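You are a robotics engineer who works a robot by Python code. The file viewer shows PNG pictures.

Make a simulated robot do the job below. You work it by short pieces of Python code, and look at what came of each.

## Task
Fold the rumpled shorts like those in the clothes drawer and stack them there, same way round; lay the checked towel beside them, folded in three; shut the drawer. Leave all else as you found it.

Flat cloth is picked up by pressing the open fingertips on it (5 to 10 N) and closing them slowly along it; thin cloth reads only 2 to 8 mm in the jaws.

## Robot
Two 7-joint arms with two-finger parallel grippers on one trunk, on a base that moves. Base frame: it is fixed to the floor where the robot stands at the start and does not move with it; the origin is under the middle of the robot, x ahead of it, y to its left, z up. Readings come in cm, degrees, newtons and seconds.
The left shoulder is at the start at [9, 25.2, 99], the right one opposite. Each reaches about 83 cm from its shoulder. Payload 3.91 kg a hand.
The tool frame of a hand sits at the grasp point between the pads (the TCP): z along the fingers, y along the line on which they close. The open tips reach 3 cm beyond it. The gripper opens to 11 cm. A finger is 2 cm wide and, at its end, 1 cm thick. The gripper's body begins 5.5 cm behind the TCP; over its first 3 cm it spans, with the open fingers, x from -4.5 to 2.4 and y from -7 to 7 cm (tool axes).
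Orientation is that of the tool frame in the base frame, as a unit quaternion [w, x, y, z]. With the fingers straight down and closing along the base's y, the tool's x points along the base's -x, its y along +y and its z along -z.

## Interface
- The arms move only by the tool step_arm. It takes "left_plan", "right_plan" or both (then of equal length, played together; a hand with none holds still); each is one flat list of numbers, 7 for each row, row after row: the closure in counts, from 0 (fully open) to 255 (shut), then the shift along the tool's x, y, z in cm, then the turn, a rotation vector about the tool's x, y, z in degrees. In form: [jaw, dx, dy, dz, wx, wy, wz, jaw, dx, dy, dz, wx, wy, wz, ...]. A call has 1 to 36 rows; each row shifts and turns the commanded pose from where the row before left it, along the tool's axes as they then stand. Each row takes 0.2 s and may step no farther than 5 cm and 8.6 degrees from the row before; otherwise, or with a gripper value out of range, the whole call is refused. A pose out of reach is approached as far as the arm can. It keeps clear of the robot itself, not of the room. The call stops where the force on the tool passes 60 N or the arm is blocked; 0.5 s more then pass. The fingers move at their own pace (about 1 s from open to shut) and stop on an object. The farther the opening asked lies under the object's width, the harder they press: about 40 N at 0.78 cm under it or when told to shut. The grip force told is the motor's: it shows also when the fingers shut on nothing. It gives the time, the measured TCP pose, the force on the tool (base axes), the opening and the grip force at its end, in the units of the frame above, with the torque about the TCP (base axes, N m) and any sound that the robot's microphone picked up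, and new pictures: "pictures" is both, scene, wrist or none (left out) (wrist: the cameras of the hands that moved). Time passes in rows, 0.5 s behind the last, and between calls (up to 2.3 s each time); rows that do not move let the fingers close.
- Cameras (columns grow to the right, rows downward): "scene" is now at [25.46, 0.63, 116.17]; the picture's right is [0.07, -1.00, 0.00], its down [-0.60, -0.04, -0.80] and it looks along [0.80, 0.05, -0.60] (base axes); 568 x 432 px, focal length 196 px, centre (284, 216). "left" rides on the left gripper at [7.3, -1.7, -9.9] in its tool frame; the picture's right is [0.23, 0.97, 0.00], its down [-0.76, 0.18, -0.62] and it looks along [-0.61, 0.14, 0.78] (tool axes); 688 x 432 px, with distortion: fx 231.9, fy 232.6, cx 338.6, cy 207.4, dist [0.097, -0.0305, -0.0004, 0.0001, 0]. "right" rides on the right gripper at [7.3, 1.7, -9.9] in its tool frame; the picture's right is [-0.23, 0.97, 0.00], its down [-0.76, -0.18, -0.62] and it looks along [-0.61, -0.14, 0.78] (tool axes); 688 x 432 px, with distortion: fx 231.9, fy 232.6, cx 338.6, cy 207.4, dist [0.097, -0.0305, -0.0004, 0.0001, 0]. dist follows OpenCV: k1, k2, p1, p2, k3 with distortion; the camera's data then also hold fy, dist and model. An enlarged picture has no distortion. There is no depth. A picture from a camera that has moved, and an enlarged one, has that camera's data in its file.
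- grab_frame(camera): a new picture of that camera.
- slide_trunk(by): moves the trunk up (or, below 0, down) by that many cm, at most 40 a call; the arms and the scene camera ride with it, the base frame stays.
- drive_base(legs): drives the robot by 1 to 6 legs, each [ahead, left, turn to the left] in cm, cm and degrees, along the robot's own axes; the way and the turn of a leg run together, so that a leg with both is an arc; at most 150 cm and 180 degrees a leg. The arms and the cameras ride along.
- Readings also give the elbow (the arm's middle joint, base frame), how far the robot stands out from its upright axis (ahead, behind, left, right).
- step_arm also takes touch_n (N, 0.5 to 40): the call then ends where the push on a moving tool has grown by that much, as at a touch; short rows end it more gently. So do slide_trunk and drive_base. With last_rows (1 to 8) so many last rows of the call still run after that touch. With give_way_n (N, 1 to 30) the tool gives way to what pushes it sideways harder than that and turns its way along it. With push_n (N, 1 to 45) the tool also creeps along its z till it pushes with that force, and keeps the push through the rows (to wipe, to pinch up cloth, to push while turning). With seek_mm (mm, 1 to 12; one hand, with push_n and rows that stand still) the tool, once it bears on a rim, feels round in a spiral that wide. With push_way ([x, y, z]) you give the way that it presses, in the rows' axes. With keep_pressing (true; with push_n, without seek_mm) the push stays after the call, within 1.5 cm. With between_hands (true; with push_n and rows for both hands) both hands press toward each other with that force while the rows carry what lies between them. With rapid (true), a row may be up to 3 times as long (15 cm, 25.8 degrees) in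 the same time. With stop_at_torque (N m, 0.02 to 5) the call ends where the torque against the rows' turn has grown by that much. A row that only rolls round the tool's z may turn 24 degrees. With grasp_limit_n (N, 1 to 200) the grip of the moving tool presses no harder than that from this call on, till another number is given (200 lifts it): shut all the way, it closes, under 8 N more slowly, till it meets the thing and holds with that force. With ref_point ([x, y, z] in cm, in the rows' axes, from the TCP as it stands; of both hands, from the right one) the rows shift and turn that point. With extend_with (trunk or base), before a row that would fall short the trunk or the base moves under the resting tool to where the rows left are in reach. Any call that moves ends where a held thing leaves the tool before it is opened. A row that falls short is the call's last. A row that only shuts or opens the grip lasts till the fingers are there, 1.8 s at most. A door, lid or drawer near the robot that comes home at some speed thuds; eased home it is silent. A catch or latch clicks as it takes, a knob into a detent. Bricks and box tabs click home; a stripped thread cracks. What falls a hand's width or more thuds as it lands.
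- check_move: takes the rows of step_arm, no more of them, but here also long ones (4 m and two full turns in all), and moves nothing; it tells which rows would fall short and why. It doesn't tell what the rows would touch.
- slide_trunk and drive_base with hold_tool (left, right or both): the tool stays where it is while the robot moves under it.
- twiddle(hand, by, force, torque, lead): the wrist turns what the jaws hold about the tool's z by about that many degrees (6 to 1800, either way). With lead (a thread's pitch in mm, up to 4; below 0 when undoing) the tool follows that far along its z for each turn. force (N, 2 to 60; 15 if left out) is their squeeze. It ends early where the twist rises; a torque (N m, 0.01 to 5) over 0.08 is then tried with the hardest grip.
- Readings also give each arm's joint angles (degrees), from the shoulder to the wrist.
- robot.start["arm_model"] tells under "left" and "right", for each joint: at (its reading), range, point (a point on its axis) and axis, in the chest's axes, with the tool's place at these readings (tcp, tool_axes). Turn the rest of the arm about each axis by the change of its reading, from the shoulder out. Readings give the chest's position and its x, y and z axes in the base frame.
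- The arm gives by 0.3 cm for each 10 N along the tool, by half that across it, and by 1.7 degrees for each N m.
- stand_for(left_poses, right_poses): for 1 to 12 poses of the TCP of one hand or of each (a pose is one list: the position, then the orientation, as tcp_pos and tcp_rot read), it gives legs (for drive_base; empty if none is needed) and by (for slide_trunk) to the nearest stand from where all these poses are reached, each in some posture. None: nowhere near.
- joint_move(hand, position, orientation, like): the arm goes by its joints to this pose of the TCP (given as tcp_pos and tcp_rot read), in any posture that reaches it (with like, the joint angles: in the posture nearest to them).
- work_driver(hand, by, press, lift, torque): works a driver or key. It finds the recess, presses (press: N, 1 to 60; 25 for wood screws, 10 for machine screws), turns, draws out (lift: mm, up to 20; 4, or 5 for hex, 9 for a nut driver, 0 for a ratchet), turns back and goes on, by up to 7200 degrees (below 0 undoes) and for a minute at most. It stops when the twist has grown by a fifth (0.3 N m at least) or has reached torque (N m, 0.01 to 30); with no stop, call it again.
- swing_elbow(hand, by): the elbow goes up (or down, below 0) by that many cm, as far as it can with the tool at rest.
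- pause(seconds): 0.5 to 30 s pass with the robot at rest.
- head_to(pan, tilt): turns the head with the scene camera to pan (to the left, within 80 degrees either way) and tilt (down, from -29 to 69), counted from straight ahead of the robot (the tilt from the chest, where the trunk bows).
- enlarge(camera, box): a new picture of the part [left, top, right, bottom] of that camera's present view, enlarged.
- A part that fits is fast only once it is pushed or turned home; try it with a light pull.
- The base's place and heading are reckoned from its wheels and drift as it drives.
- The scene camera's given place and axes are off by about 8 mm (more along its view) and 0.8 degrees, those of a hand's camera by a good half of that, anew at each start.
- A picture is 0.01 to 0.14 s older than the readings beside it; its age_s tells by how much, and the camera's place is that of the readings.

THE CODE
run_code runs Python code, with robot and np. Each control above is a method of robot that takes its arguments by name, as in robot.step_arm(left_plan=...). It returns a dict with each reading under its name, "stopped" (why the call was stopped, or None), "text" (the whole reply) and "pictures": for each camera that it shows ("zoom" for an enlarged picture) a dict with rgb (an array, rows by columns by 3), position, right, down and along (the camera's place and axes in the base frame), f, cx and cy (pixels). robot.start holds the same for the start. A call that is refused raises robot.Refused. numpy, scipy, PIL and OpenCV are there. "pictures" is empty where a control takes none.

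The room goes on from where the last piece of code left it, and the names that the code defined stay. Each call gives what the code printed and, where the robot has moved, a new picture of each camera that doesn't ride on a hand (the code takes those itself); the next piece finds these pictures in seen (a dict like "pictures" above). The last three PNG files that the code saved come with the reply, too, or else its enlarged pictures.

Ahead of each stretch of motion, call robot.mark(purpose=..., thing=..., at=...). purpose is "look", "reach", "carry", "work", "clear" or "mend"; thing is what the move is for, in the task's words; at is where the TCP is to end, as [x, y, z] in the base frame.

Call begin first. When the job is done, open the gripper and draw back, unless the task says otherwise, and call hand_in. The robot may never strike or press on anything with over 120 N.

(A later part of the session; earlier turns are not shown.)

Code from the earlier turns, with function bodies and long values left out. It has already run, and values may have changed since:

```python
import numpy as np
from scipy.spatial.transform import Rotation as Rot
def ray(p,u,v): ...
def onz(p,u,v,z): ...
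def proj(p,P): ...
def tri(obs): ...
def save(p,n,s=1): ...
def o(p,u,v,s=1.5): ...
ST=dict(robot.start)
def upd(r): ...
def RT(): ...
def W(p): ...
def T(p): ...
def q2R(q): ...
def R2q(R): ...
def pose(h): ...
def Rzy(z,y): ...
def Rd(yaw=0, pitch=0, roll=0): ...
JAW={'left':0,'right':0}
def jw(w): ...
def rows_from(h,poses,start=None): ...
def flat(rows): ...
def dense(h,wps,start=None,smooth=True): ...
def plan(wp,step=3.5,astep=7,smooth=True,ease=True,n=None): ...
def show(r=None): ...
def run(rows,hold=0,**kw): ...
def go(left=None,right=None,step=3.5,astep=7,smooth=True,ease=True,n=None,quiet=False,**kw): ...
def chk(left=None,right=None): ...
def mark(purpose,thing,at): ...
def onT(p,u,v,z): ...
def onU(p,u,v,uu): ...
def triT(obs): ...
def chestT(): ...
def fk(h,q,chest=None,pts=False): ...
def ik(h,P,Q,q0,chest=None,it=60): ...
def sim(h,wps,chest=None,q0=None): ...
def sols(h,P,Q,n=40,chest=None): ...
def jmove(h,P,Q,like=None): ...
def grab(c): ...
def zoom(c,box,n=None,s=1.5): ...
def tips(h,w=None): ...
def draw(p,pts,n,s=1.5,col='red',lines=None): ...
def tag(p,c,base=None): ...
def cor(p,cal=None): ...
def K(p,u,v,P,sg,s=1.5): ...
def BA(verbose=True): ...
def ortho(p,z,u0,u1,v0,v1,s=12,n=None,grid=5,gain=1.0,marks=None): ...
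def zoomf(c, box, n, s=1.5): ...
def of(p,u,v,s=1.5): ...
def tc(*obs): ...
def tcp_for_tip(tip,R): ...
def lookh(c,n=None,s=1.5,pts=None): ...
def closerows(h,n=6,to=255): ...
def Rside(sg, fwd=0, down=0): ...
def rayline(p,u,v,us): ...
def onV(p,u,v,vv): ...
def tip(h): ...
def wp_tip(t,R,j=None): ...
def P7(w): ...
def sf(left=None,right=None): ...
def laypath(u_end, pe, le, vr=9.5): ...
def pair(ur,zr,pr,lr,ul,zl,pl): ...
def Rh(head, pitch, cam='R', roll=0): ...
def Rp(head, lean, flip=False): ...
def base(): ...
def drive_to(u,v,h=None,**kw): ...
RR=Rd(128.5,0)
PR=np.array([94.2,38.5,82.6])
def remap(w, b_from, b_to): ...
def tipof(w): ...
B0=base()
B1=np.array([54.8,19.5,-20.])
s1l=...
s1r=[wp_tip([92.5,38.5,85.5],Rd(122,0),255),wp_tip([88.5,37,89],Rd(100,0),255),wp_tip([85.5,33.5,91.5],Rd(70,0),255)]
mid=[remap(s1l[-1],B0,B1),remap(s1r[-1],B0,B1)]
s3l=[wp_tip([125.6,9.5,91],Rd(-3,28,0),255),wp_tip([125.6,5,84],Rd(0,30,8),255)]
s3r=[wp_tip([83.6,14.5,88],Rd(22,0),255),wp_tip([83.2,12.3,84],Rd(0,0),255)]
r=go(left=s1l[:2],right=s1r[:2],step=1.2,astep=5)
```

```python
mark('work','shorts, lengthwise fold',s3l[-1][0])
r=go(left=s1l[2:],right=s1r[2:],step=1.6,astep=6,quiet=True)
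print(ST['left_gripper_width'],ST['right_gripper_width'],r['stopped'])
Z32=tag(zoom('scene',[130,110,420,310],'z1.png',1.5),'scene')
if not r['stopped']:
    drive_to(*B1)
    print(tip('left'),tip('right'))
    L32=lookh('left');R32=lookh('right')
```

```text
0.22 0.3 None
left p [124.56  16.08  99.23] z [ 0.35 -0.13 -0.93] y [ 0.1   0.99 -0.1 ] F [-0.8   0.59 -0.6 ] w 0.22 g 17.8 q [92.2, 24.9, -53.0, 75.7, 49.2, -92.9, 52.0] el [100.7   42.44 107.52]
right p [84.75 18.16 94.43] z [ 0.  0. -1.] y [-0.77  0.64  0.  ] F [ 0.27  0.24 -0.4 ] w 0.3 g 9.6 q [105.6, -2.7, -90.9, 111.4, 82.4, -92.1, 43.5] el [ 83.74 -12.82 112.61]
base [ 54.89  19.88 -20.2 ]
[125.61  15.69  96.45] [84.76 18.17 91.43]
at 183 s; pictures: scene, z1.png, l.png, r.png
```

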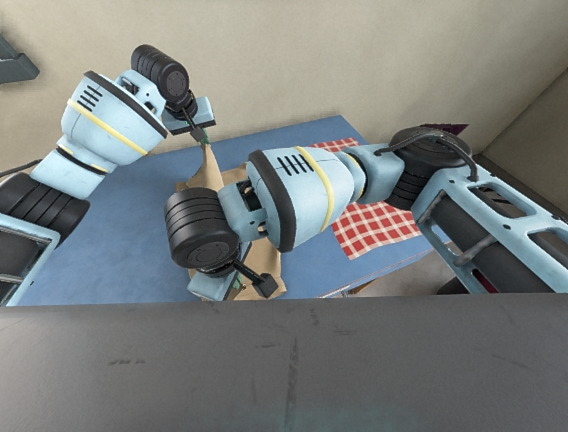

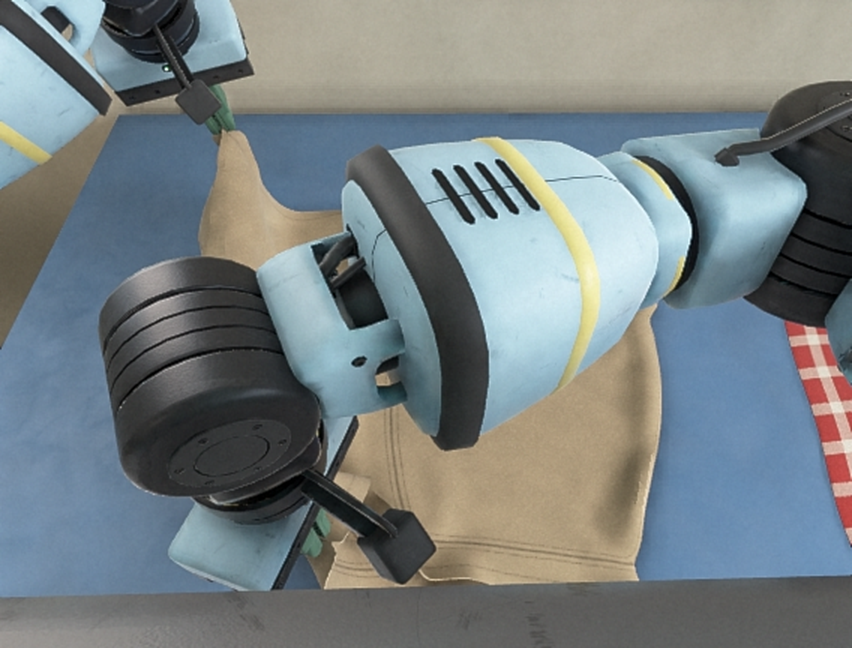

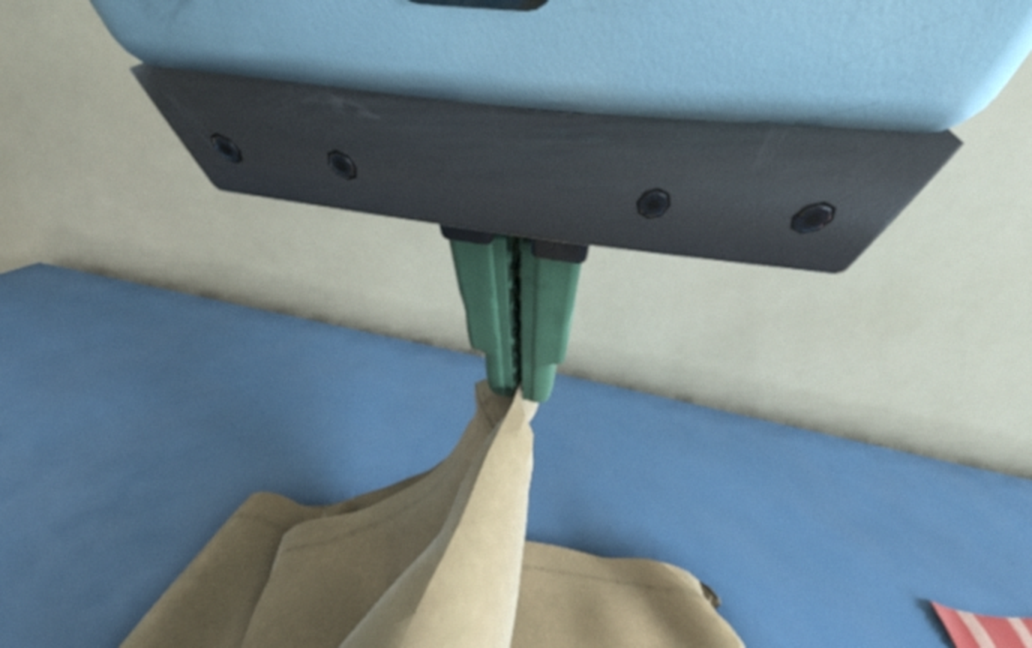

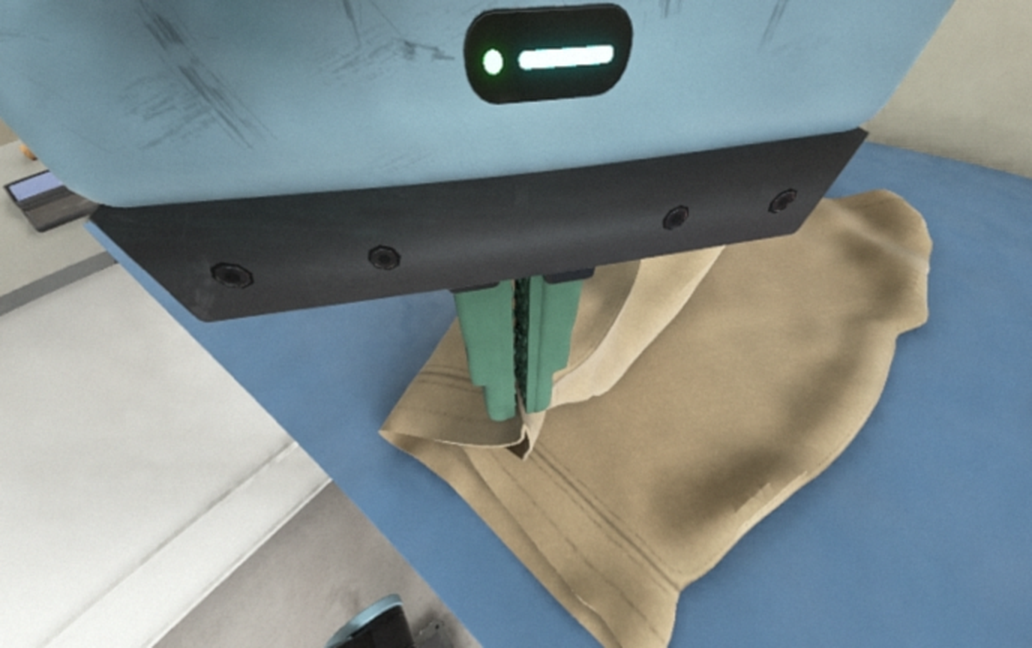

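```python
a_=ortho(R32,82.3,74,134,-8,36,14);b_=ortho(L32,82.3,100,140,-12,40,14)
a_.save('z1.png');b_.save('z2.png')
S32=tag(grab('scene'),'scene');Z32=tag(zoom('scene',[150,110,450,320],None),'scene');ortho(Z32,82.3,74,134,-45,45,11,'z3.png')
```

```text
at 183 s; pictures: z1.png, z2.png, z3.png
```

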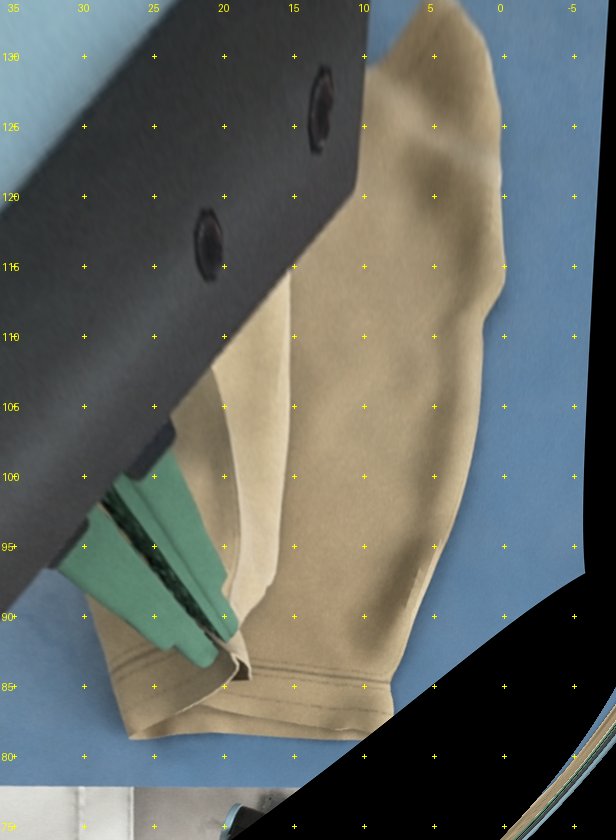

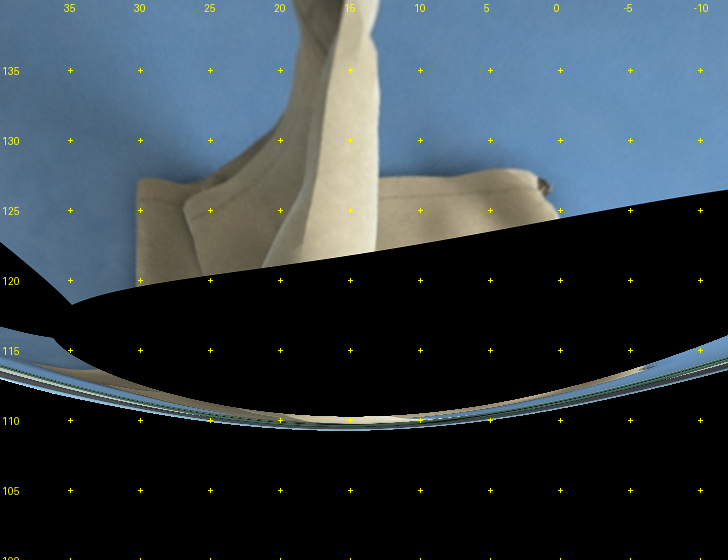

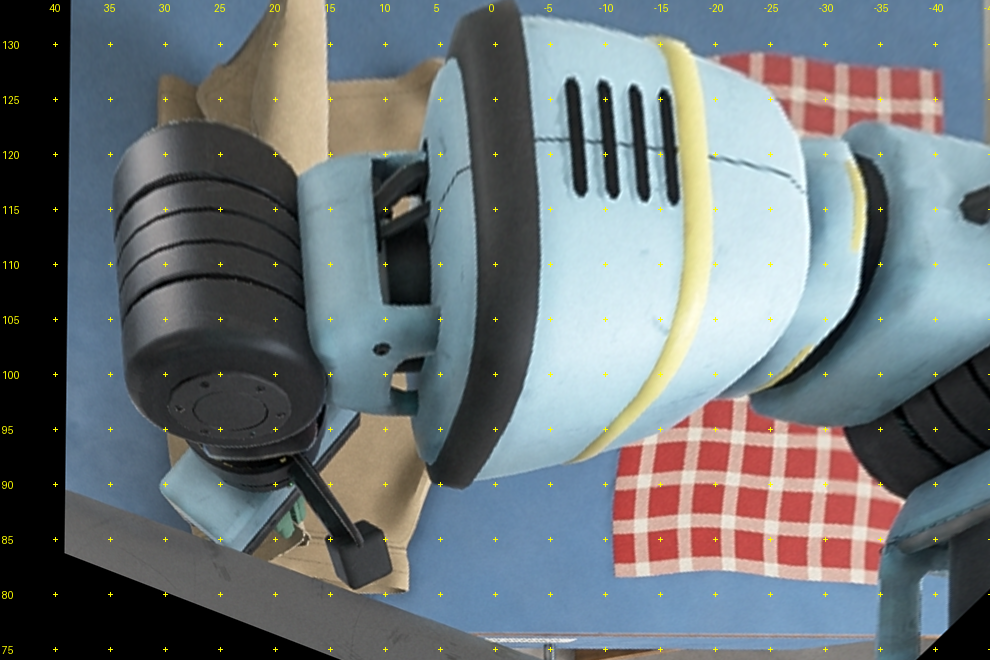

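```python
s3l=[wp_tip([125.8,9,91.5],Rd(-3,28,0),255),wp_tip([125.8,4.0,86.5],Rd(0,30,5),255)]
s3r=[wp_tip([83.6,13.5,89],Rd(22,0),255),wp_tip([83.2,11,86.5],Rd(0,0),255)]
r=go(left=s3l,right=s3r,step=1.4,astep=6)
L33=lookh('left');R33=lookh('right')
```

```text
left p [124.2    3.72  89.13] z [ 0.5   0.08 -0.86] y [-0.04  1.    0.07] F [-0.68  0.5  -0.4 ] w 0.22 g 17.7 q [92.5, -1.0, -64.8, 44.2, 28.8, -80.9, 63.2] el [ 97.17  27.54 106.4 ]
right p [83.16 10.91 89.57] z [-0.  0. -1.] y [0.01 1.   0.  ] F [ 0.43  0.47 -0.2 ] w 0.33 g 9.4 q [98.6, 10.6, -93.8, 120.8, 74.3, -91.8, 90.6] el [ 80.46 -19.86 108.41]
  > left joints allow a turn about the tool's z of: [240.0, -120.0]
  > right joints allow a turn about the tool's z of: [90.0, -260.0]
at 186 s; pictures: scene, l.png, r.png
```

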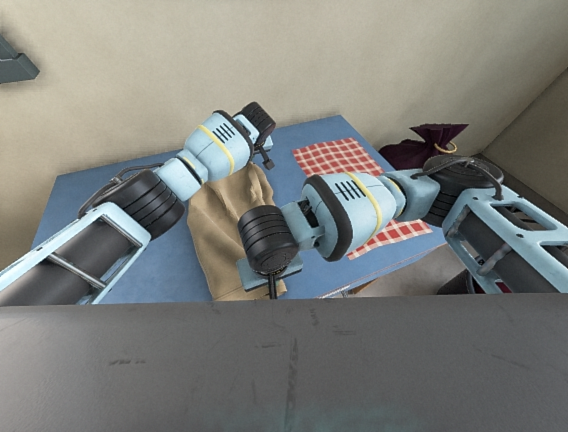

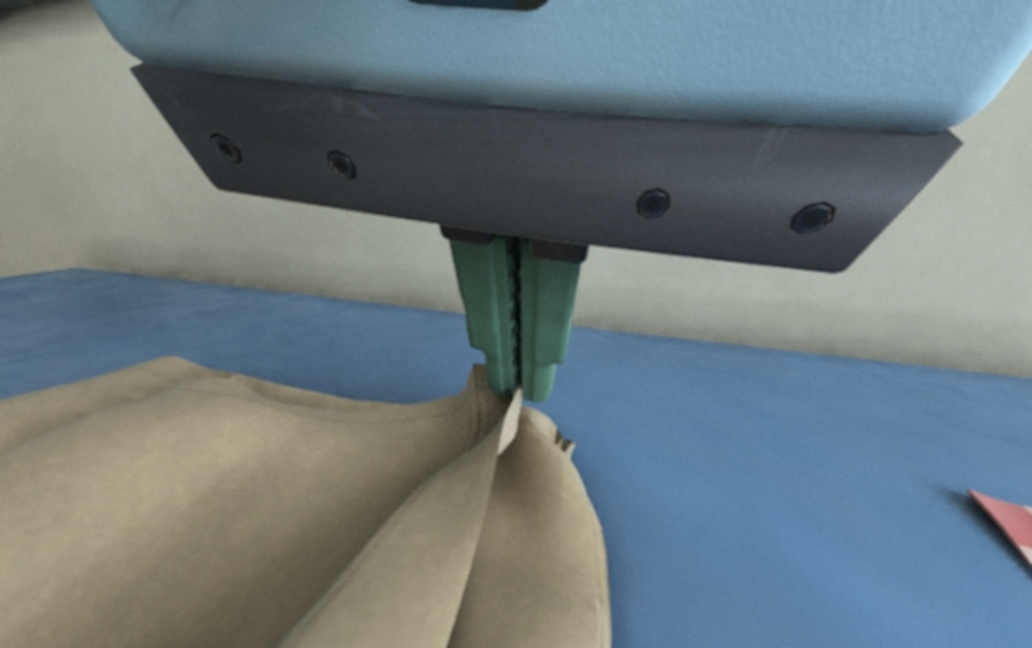

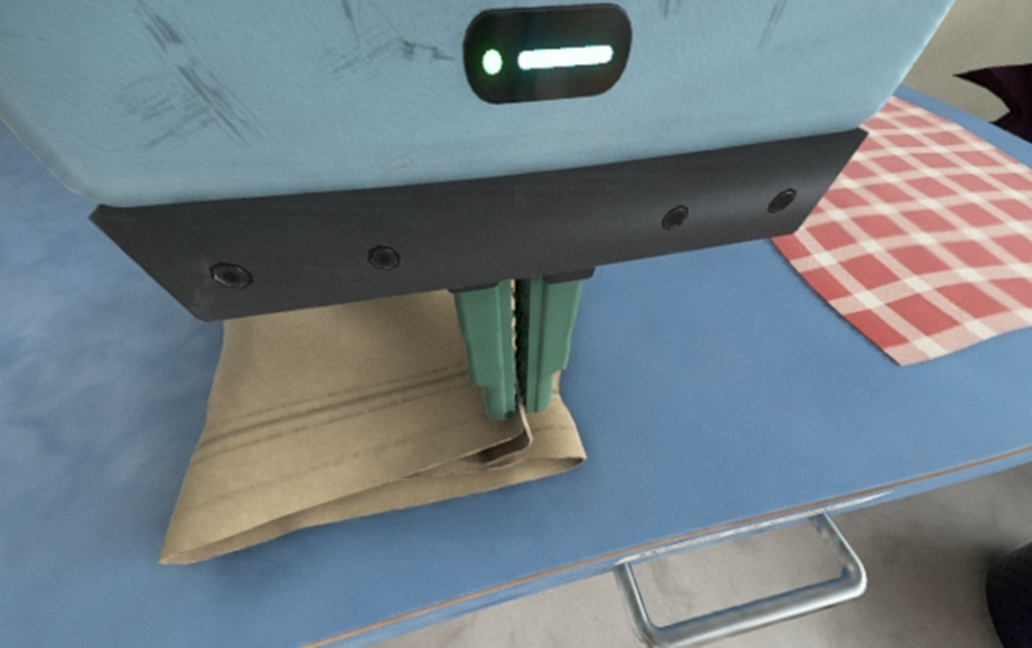

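```python
RLe=Rd(0,32,14)
s4l=[wp_tip([125.9,3.6,84.6],RLe,255)];s4r=[wp_tip([83.0,11.3,84.0],Rd(0,0),255)]
s5l=[wp_tip([125.9,3.0,84.8],RLe,jw(1.8))];s5r=[wp_tip([83.0,10.6,84.2],Rd(0,0),jw(2))]
s6l=[wp_tip([125,2.2,88],Rd(0,32,8),jw(2.5)),wp_tip([119,12,98],Rd(0,30,0),jw(3)),wp_tip([108,42,103],Rd(-20,15,0),jw(4))]
s6r=[wp_tip([83.2,10,87.5],Rd(0,0),jw(2.5)),wp_tip([85,4,96],Rd(0,3),jw(3)),wp_tip([87,-12,101],Rd(10,5,0),jw(4))]
r_=chk(left=s4l+s5l+s6l,right=s4r+s5r+s6r)
if 'short' not in r_['text']:
    go(left=s4l,right=s4r,step=0.8,astep=4,quiet=True)
    mark('clear','shorts',s6l[-1][0])
    go(left=s5l,right=s5r,n=2,ease=False,hold=1,quiet=True)
    go(left=s6l,right=s6r,step=3.5,astep=7)
    Z34=tag(zoom('scene',[130,120,370,310],'z1.png',2),'scene');ortho(Z34,82.6,76,134,-8,38,16,'z2.png')
```

```text
left hand would fall short: row 1, 2 (row 1: the arm is stretched; short by 0.3 cm and 1.0 degrees; another posture of the arm reaches the last pose; with extend_with the robot looks for a place from which the rows are in reach)
at 186 s; pictures: scene
```

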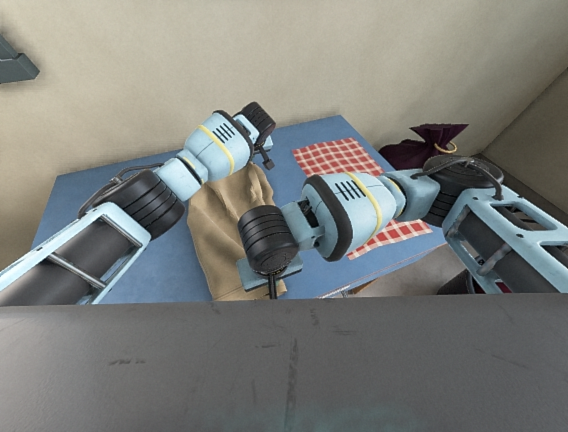

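```python
RLe=Rd(0,35,11)
s4l=[wp_tip([125.9,3.6,84.6],RLe,255)];s5l=[wp_tip([125.9,3.0,84.8],RLe,jw(1.8))]
s6l[0]=wp_tip([125,2.2,88],Rd(0,35,6),jw(2.5))
r_=chk(left=s4l+s5l+s6l,right=s4r+s5r+s6r)
if 'short' not in r_['text']:
    go(left=s4l,right=s4r,step=0.8,astep=4,quiet=True)
    mark('clear','shorts',s6l[-1][0])
    go(left=s5l,right=s5r,n=2,ease=False,hold=1,quiet=True)
    go(left=s6l,right=s6r,step=3.5,astep=7)
    Z34=tag(zoom('scene',[130,120,370,310],'z1.png',2),'scene');ortho(Z34,82.6,76,134,-8,38,16,'z2.png')
```

```text
every row is in reach
left p [107.37  42.1  105.79] z [ 0.26 -0.   -0.97] y [0.34 0.94 0.09] F [-0.3  -0.04 -0.5 ] w 3.85 g 0.1 q [91.7, 77.7, -52.1, 125.9, 82.5, -99.9, 44.1] el [ 88.58  68.31 115.3 ]
right p [ 86.77 -11.99 104.08] z [ 0.09  0.   -1.  ] y [-0.17  0.99 -0.01] F [ 0.43 -0.14  0.1 ] w 3.89 g 0.2 q [109.9, 48.1, -74.5, 125.5, 91.3, -99.0, 47.0] el [ 66.37 -35.69 116.38]
  > left joints allow a turn about the tool's z of: [210.0, -120.0]
  > right joints allow a turn about the tool's z of: [120.0, -210.0]
at 193 s; pictures: scene, z1.png, z2.png
```

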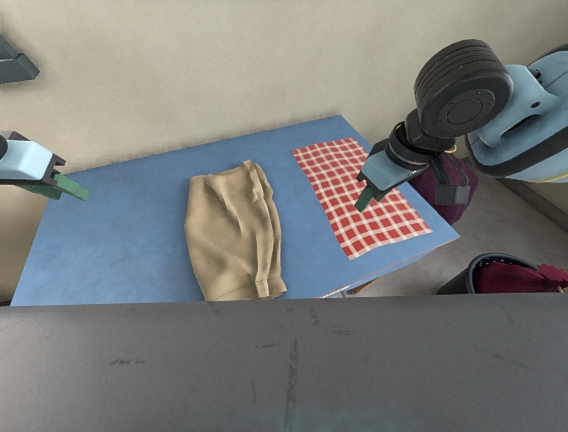

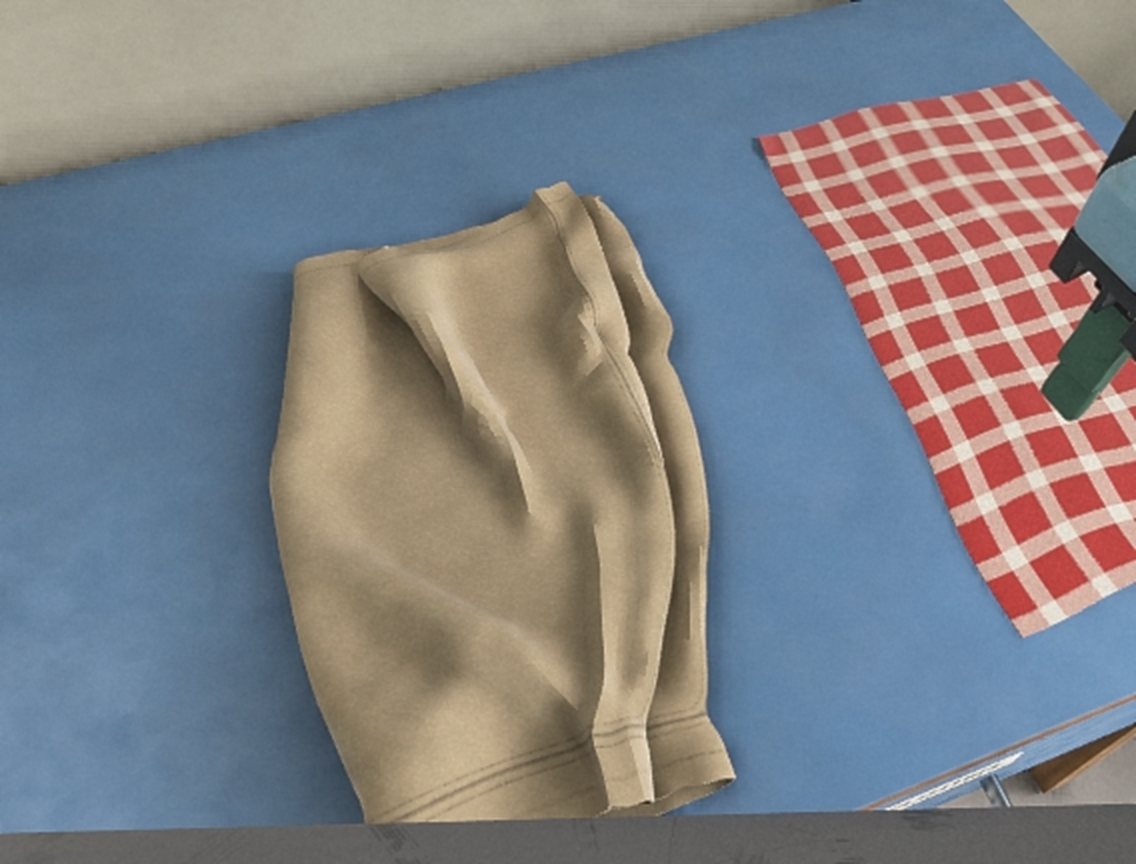

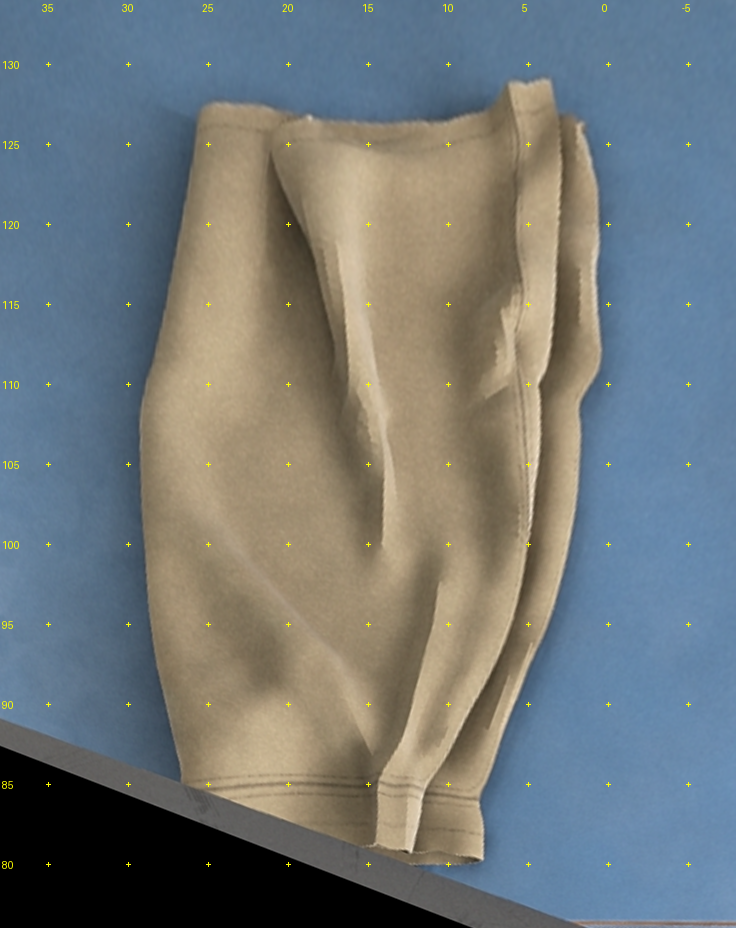

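```python
Rw=Rp(-10,28)
wl=[wp_tip([117,20,94],Rp(-12,24),255),wp_tip([121.3,9.0,85.0],Rw,255)]
r_=chk(left=wl+[wp_tip([121.3,9,83],Rw),wp_tip([121.3,3.8,83],Rw)])
if 'short' not in r_['text']:
    mark('mend','shorts, smooth the upper leg',wl[-1][0])
    go(left=wl,step=3.5,quiet=True)
    L35=lookh('left','z1.png')
    r=go(left=[wp_tip([121.3,9,82.2],Rw,255)],step=0.3,ease=False,touch_n=2);t_=tip('left');print(t_)
    r=go(left=[wp_tip(t_+[0,-5.0,-0.05],Rw,255)],step=0.8)
    L36=lookh('left')
```

```text
every row is in reach
STOPPED: stopped in row 10 (left hand): the force on the tool changed by as much as was asked; the commanded pose now lies on the row's line, as far along as the tool got
left p [119.9    9.27  85.48] z [ 0.46 -0.08 -0.88] y [ 0.17  0.99 -0.  ] F [0.07 0.21 1.2 ] w 0.0 g 31.3 q [86.7, 19.4, -73.4, 75.0, 38.9, -77.3, 65.1] el [ 99.05  39.24 103.5 ]
right p [ 86.72 -11.97 104.08] z [ 0.09  0.   -1.  ] y [-0.17  0.99 -0.01] F [ 0.01 -0.1  -0.1 ] w 3.89 g 0.1 q [110.7, 48.3, -75.7, 125.5, 91.5, -98.3, 46.9] el [ 66.37 -35.69 116.8 ]
  > left joints allow a turn about the tool's z of: [260.0, -150.0]
  > stopped in row 10 (left hand): the force on the tool changed by as much as was asked; the commanded pose now lies on the row's line, as far along as the tool got
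[121.29   9.03  82.83]
left p [119.94   4.34  85.46] z [ 0.46 -0.07 -0.88] y [0.17 0.99 0.  ] F [-0.68  1.82  2.8 ] w 0.0 g 30.3 q [88.4, 10.1, -73.3, 63.9, 38.2, -76.4, 63.6] el [ 98.44  33.79 104.01]
right p [ 86.72 -11.96 104.09] z [ 0.09  0.   -1.  ] y [-0.17  0.99 -0.01] F [ 0.41 -0.04 -0.2 ] w 3.89 g 0.1 q [110.7, 48.3, -75.7, 125.5, 91.5, -98.3, 46.9] el [ 66.37 -35.69 116.8 ]
  > left joints allow a turn about the tool's z of: [250.0, -140.0]
at 200 s; pictures: scene, z1.png, l.png
```

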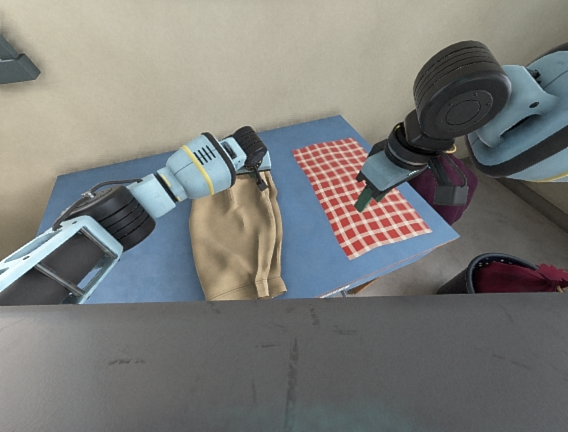

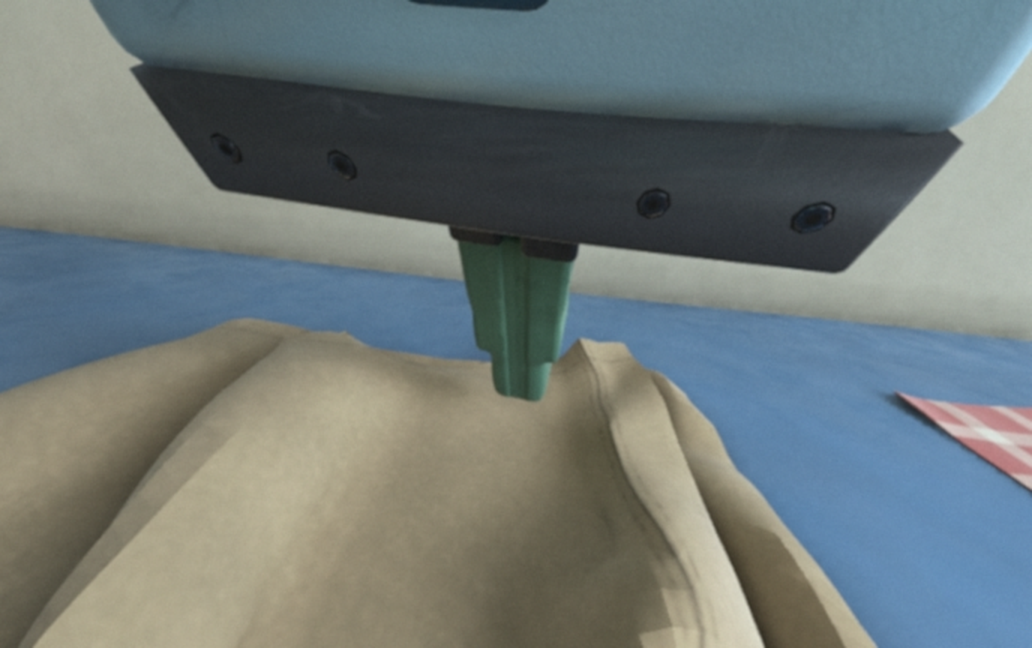

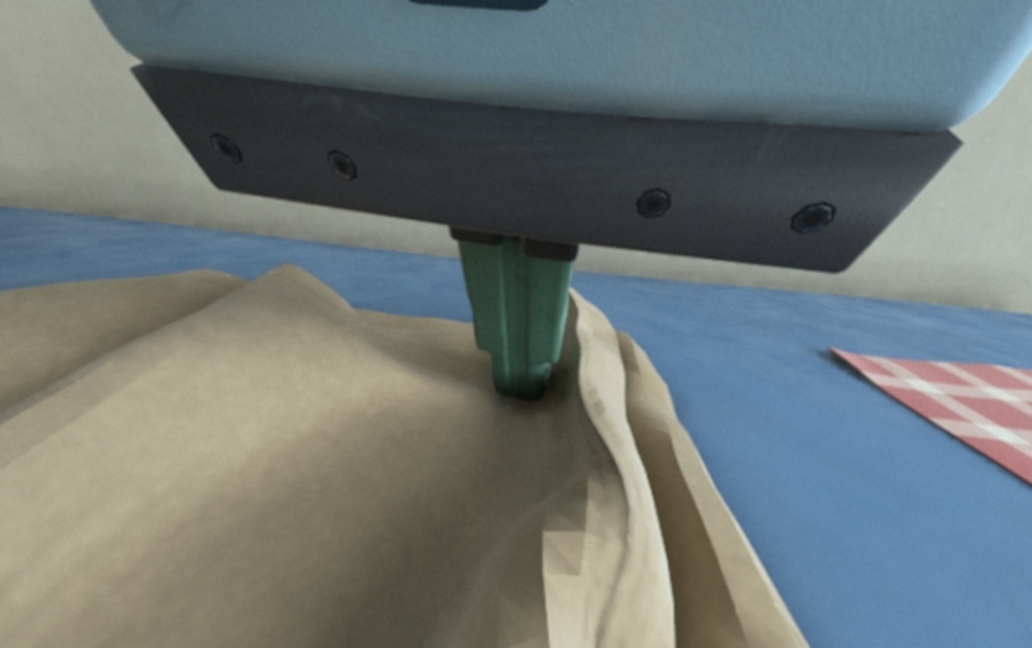

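```python
t_=tip('left')
wl=[wp_tip(t_+[0,-2.2,0.0],Rw,255),wp_tip(t_+[0,-4.0,0.6],Rw,255),wp_tip(t_+[-0.5,-5,3.5],Rw,255)]
r_=chk(left=wl)
go(left=wl,step=0.9,quiet=True)
mark('reach','shorts waist',[100,36,100])
go(left=[wp_tip([115,6,94],Rp(-10,22),jw(2)),wp_tip([102,36,99],Rd(-10,5),jw(4.5))],step=3.5)
Z37=tag(zoom('scene',[130,120,370,310],'z1.png',2),'scene');ortho(Z37,82.6,76,134,-8,38,16,'z2.png')
```

```text
every row is in reach
left p [101.78  35.95 102.14] z [ 0.08  0.   -1.  ] y [0.18 0.98 0.02] F [-0.78  0.49 -0.4 ] w 4.4 g 0.1 q [96.5, 69.2, -63.2, 130.6, 88.1, -101.6, 69.2] el [ 92.31  64.93 114.41]
right p [ 86.74 -11.97 104.08] z [ 0.09  0.   -1.  ] y [-0.17  0.99 -0.01] F [ 0.13 -0.18 -0.3 ] w 3.89 g 0.0 q [110.6, 48.3, -75.8, 125.5, 91.4, -98.2, 46.9] el [ 66.28 -35.68 116.8 ]
  > left joints allow a turn about the tool's z of: [240.0, -100.0]
at 206 s; pictures: scene, z1.png, z2.png
```

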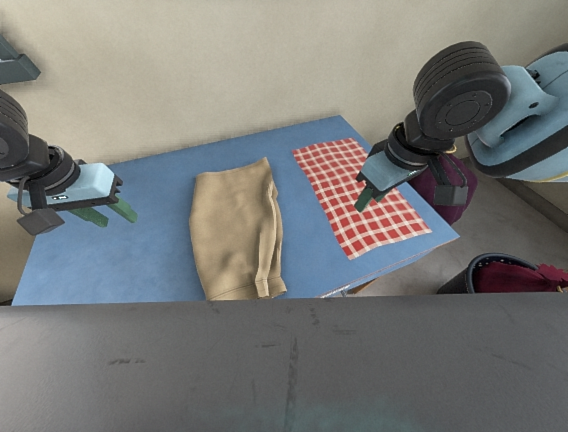

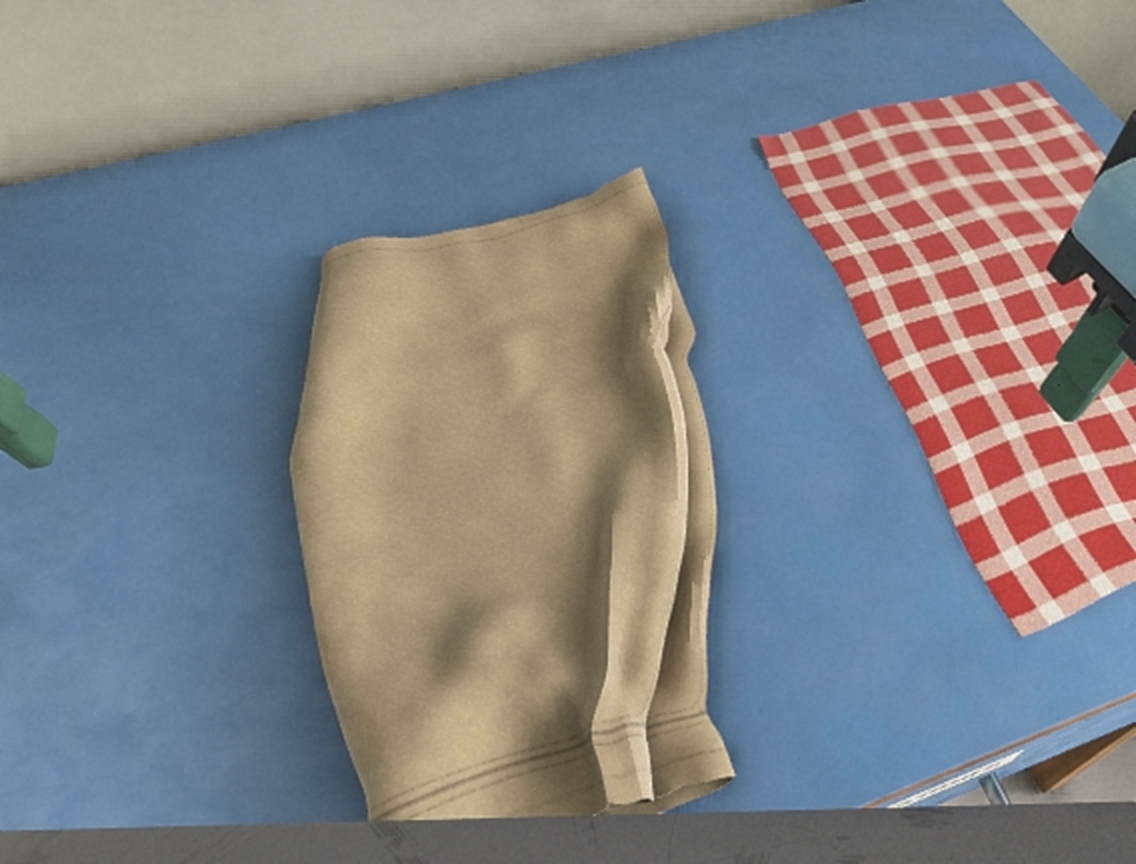

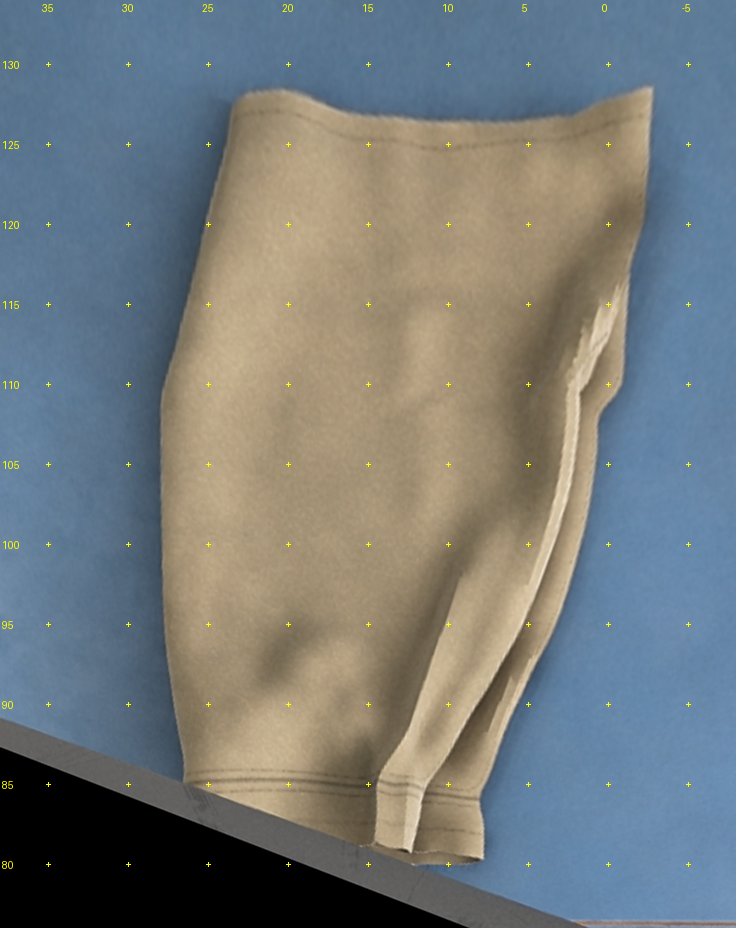

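```python
mark('reach','shorts waist',[76,50,102])
drive_to(38,18,0)
S38=tag(grab('scene'),'scene')
Z38=tag(zoom('scene',[220,170,360,276],'z1.png',2),'scene');ortho(Z38,82.4,70,110,-8,38,18,'z2.png')
R38=lookh('right')
```

```text
left p [ 77.    48.87 102.11] z [ 0.08  0.03 -1.  ] y [-0.16  0.99  0.02] F [-0.2  -0.03 -0.1 ] w 4.4 g 0.0 q [96.5, 69.2, -63.3, 130.6, 88.0, -101.6, 69.2] el [ 58.24  73.03 114.4 ]
right p [ 78.9   -1.28 104.07] z [ 0.09  0.03 -1.  ] y [-0.49  0.87 -0.02] F [0.2  0.03 0.1 ] w 3.89 g 0.2 q [110.6, 48.3, -75.8, 125.5, 91.4, -98.2, 46.9] el [ 67.63 -30.51 116.81]
base [38.04 17.95 -0.4 ]
at 208 s; pictures: scene, z1.png, z2.png, r.png
```

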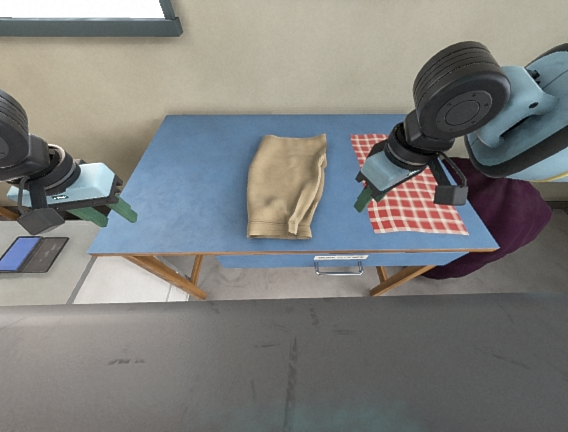

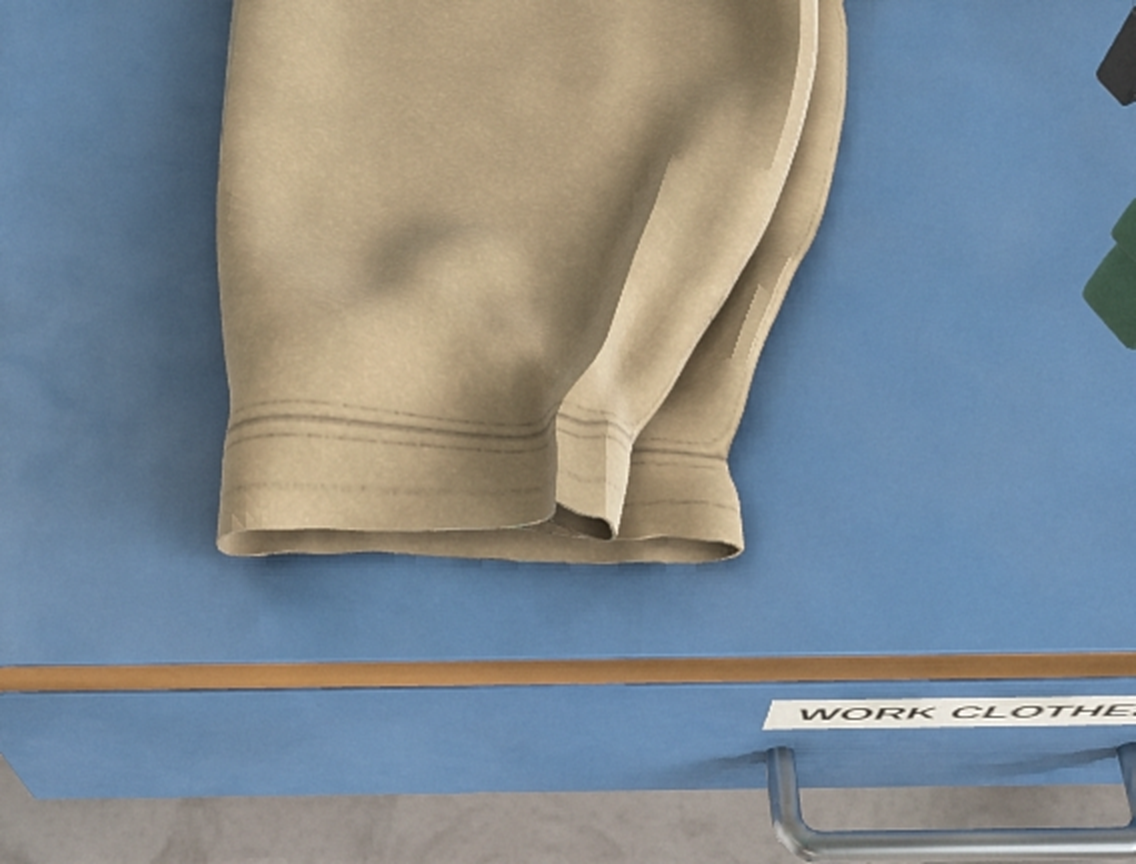

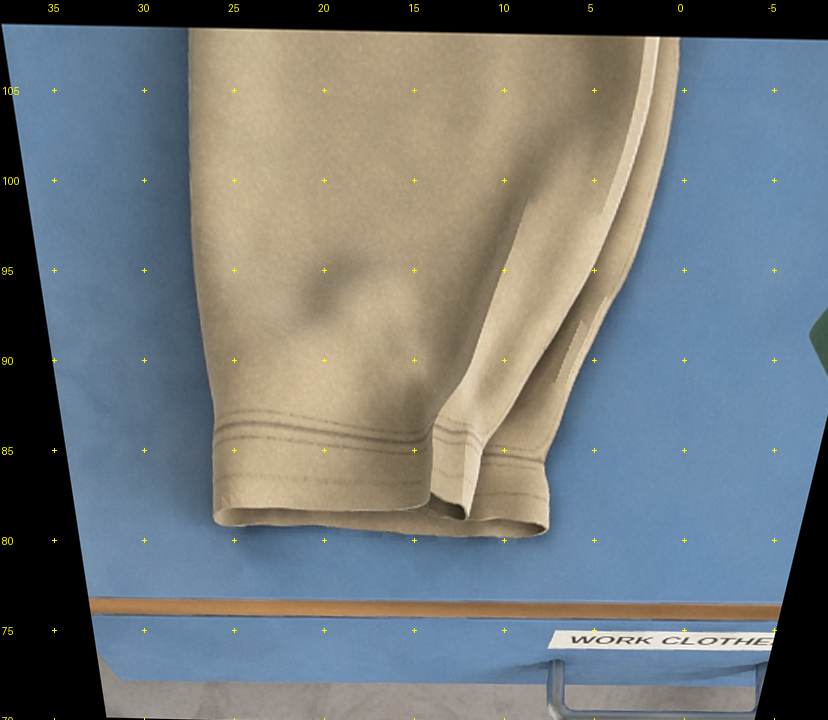

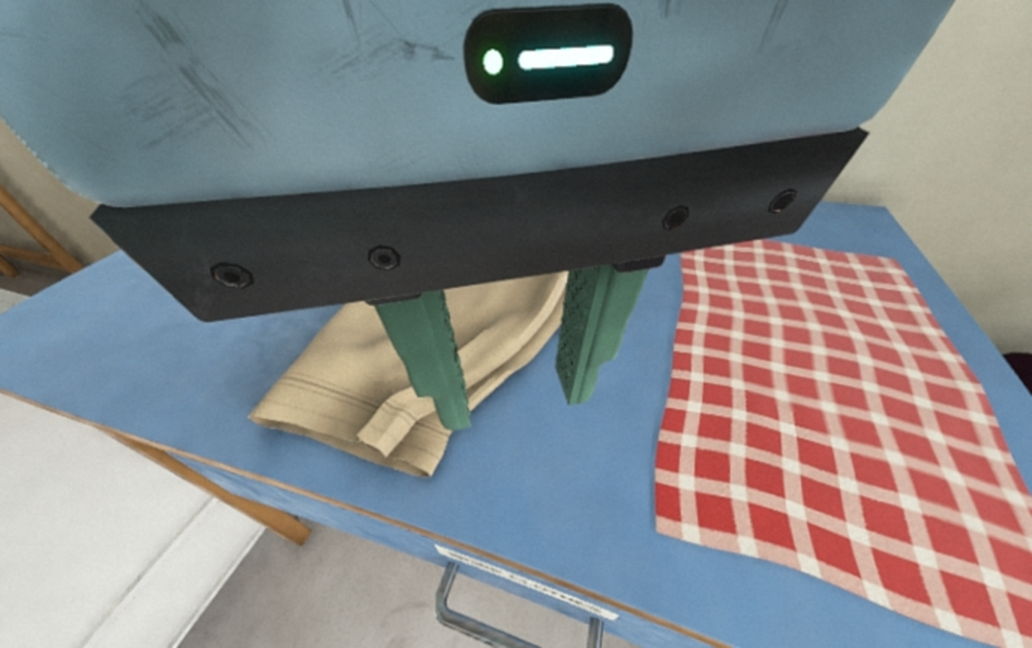

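```python
Rw=Rd(90,20,12);RLp=Rd(0,8,-8)
wr=[wp_tip([81,12,92],Rd(60,12,8),jw(1)),wp_tip([83.4,16.2,84.6],Rw,255)]
wl=[wp_tip([80,42,97],Rd(0,8,-5),jw(4.5)),wp_tip([82,36,92],RLp,jw(4.5))]
r_=chk(left=wl,right=wr)
if 'short' not in r_['text']:
    mark('mend','shorts, smooth the waist corner',wr[-1][0])
    go(left=wl,right=wr,step=3,astep=8,quiet=True)
    r=go(right=[wp_tip([83.4,16.2,82.2],Rw,255)],step=0.3,ease=False,touch_n=2);t_=tip('right');print(t_)
    r=go(right=[wp_tip(t_+[0,-3.2,0],Rw,255),wp_tip(t_+[0,-5.5,0.5],Rw,255),wp_tip(t_+[-0.5,-7.5,2.2],Rw,255),wp_tip([78,5,89],Rd(90,35,15),jw(2))],step=1.0)
    Z39=tag(zoom('scene',[220,170,360,276],'z1.png',2),'scene');ortho(Z39,82.4,70,110,-8,38,18,'z2.png')
```

```text
every row is in reach
STOPPED: stopped in row 8 (right hand): the force on the tool changed by as much as was asked; the commanded pose now lies on the row's line, as far along as the tool got
left p [81.48 36.41 94.95] z [ 0.14 -0.14 -0.98] y [ 0.02  0.99 -0.13] F [-0.41  0.04 -0.1 ] w 4.4 g 0.0 q [89.7, 50.3, -69.4, 123.8, 74.1, -89.9, 69.3] el [ 65.97  66.62 108.91]
right p [82.39 15.47 85.76] z [ 0.33  0.21 -0.92] y [-0.94 -0.   -0.34] F [ 0.55 -0.32  1.8 ] w 0.0 g 29.9 q [97.1, 24.7, -98.0, 113.3, 50.0, -70.9, 3.1] el [ 73.47 -18.95 108.1 ]
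  > right joints allow a turn about the tool's z of: [230.0, -220.0]
  > stopped in row 8 (right hand): the force on the tool changed by as much as was asked; the commanded pose now lies on the row's line, as far along as the tool got
[83.39 16.11 83.  ]
left p [81.49 36.42 94.96] z [ 0.14 -0.14 -0.98] y [ 0.02  0.99 -0.13] F [-0.52  0.12 -0.2 ] w 4.4 g 0.1 q [89.8, 50.3, -69.3, 123.9, 74.2, -90.0, 69.3] el [ 65.99  66.62 108.81]
right p [76.31  4.27 91.34] z [ 0.55  0.26 -0.79] y [-0.82  0.01 -0.57] F [ 0.59  0.09 -0.2 ] w 1.89 g 0.0 q [96.5, 50.2, -99.7, 143.8, 28.8, -74.4, 7.2] el [ 65.7  -31.33 109.92]
  > right joints allow a turn about the tool's z of: [250.0, -220.0]
at 217 s; pictures: scene, z1.png, z2.png
```

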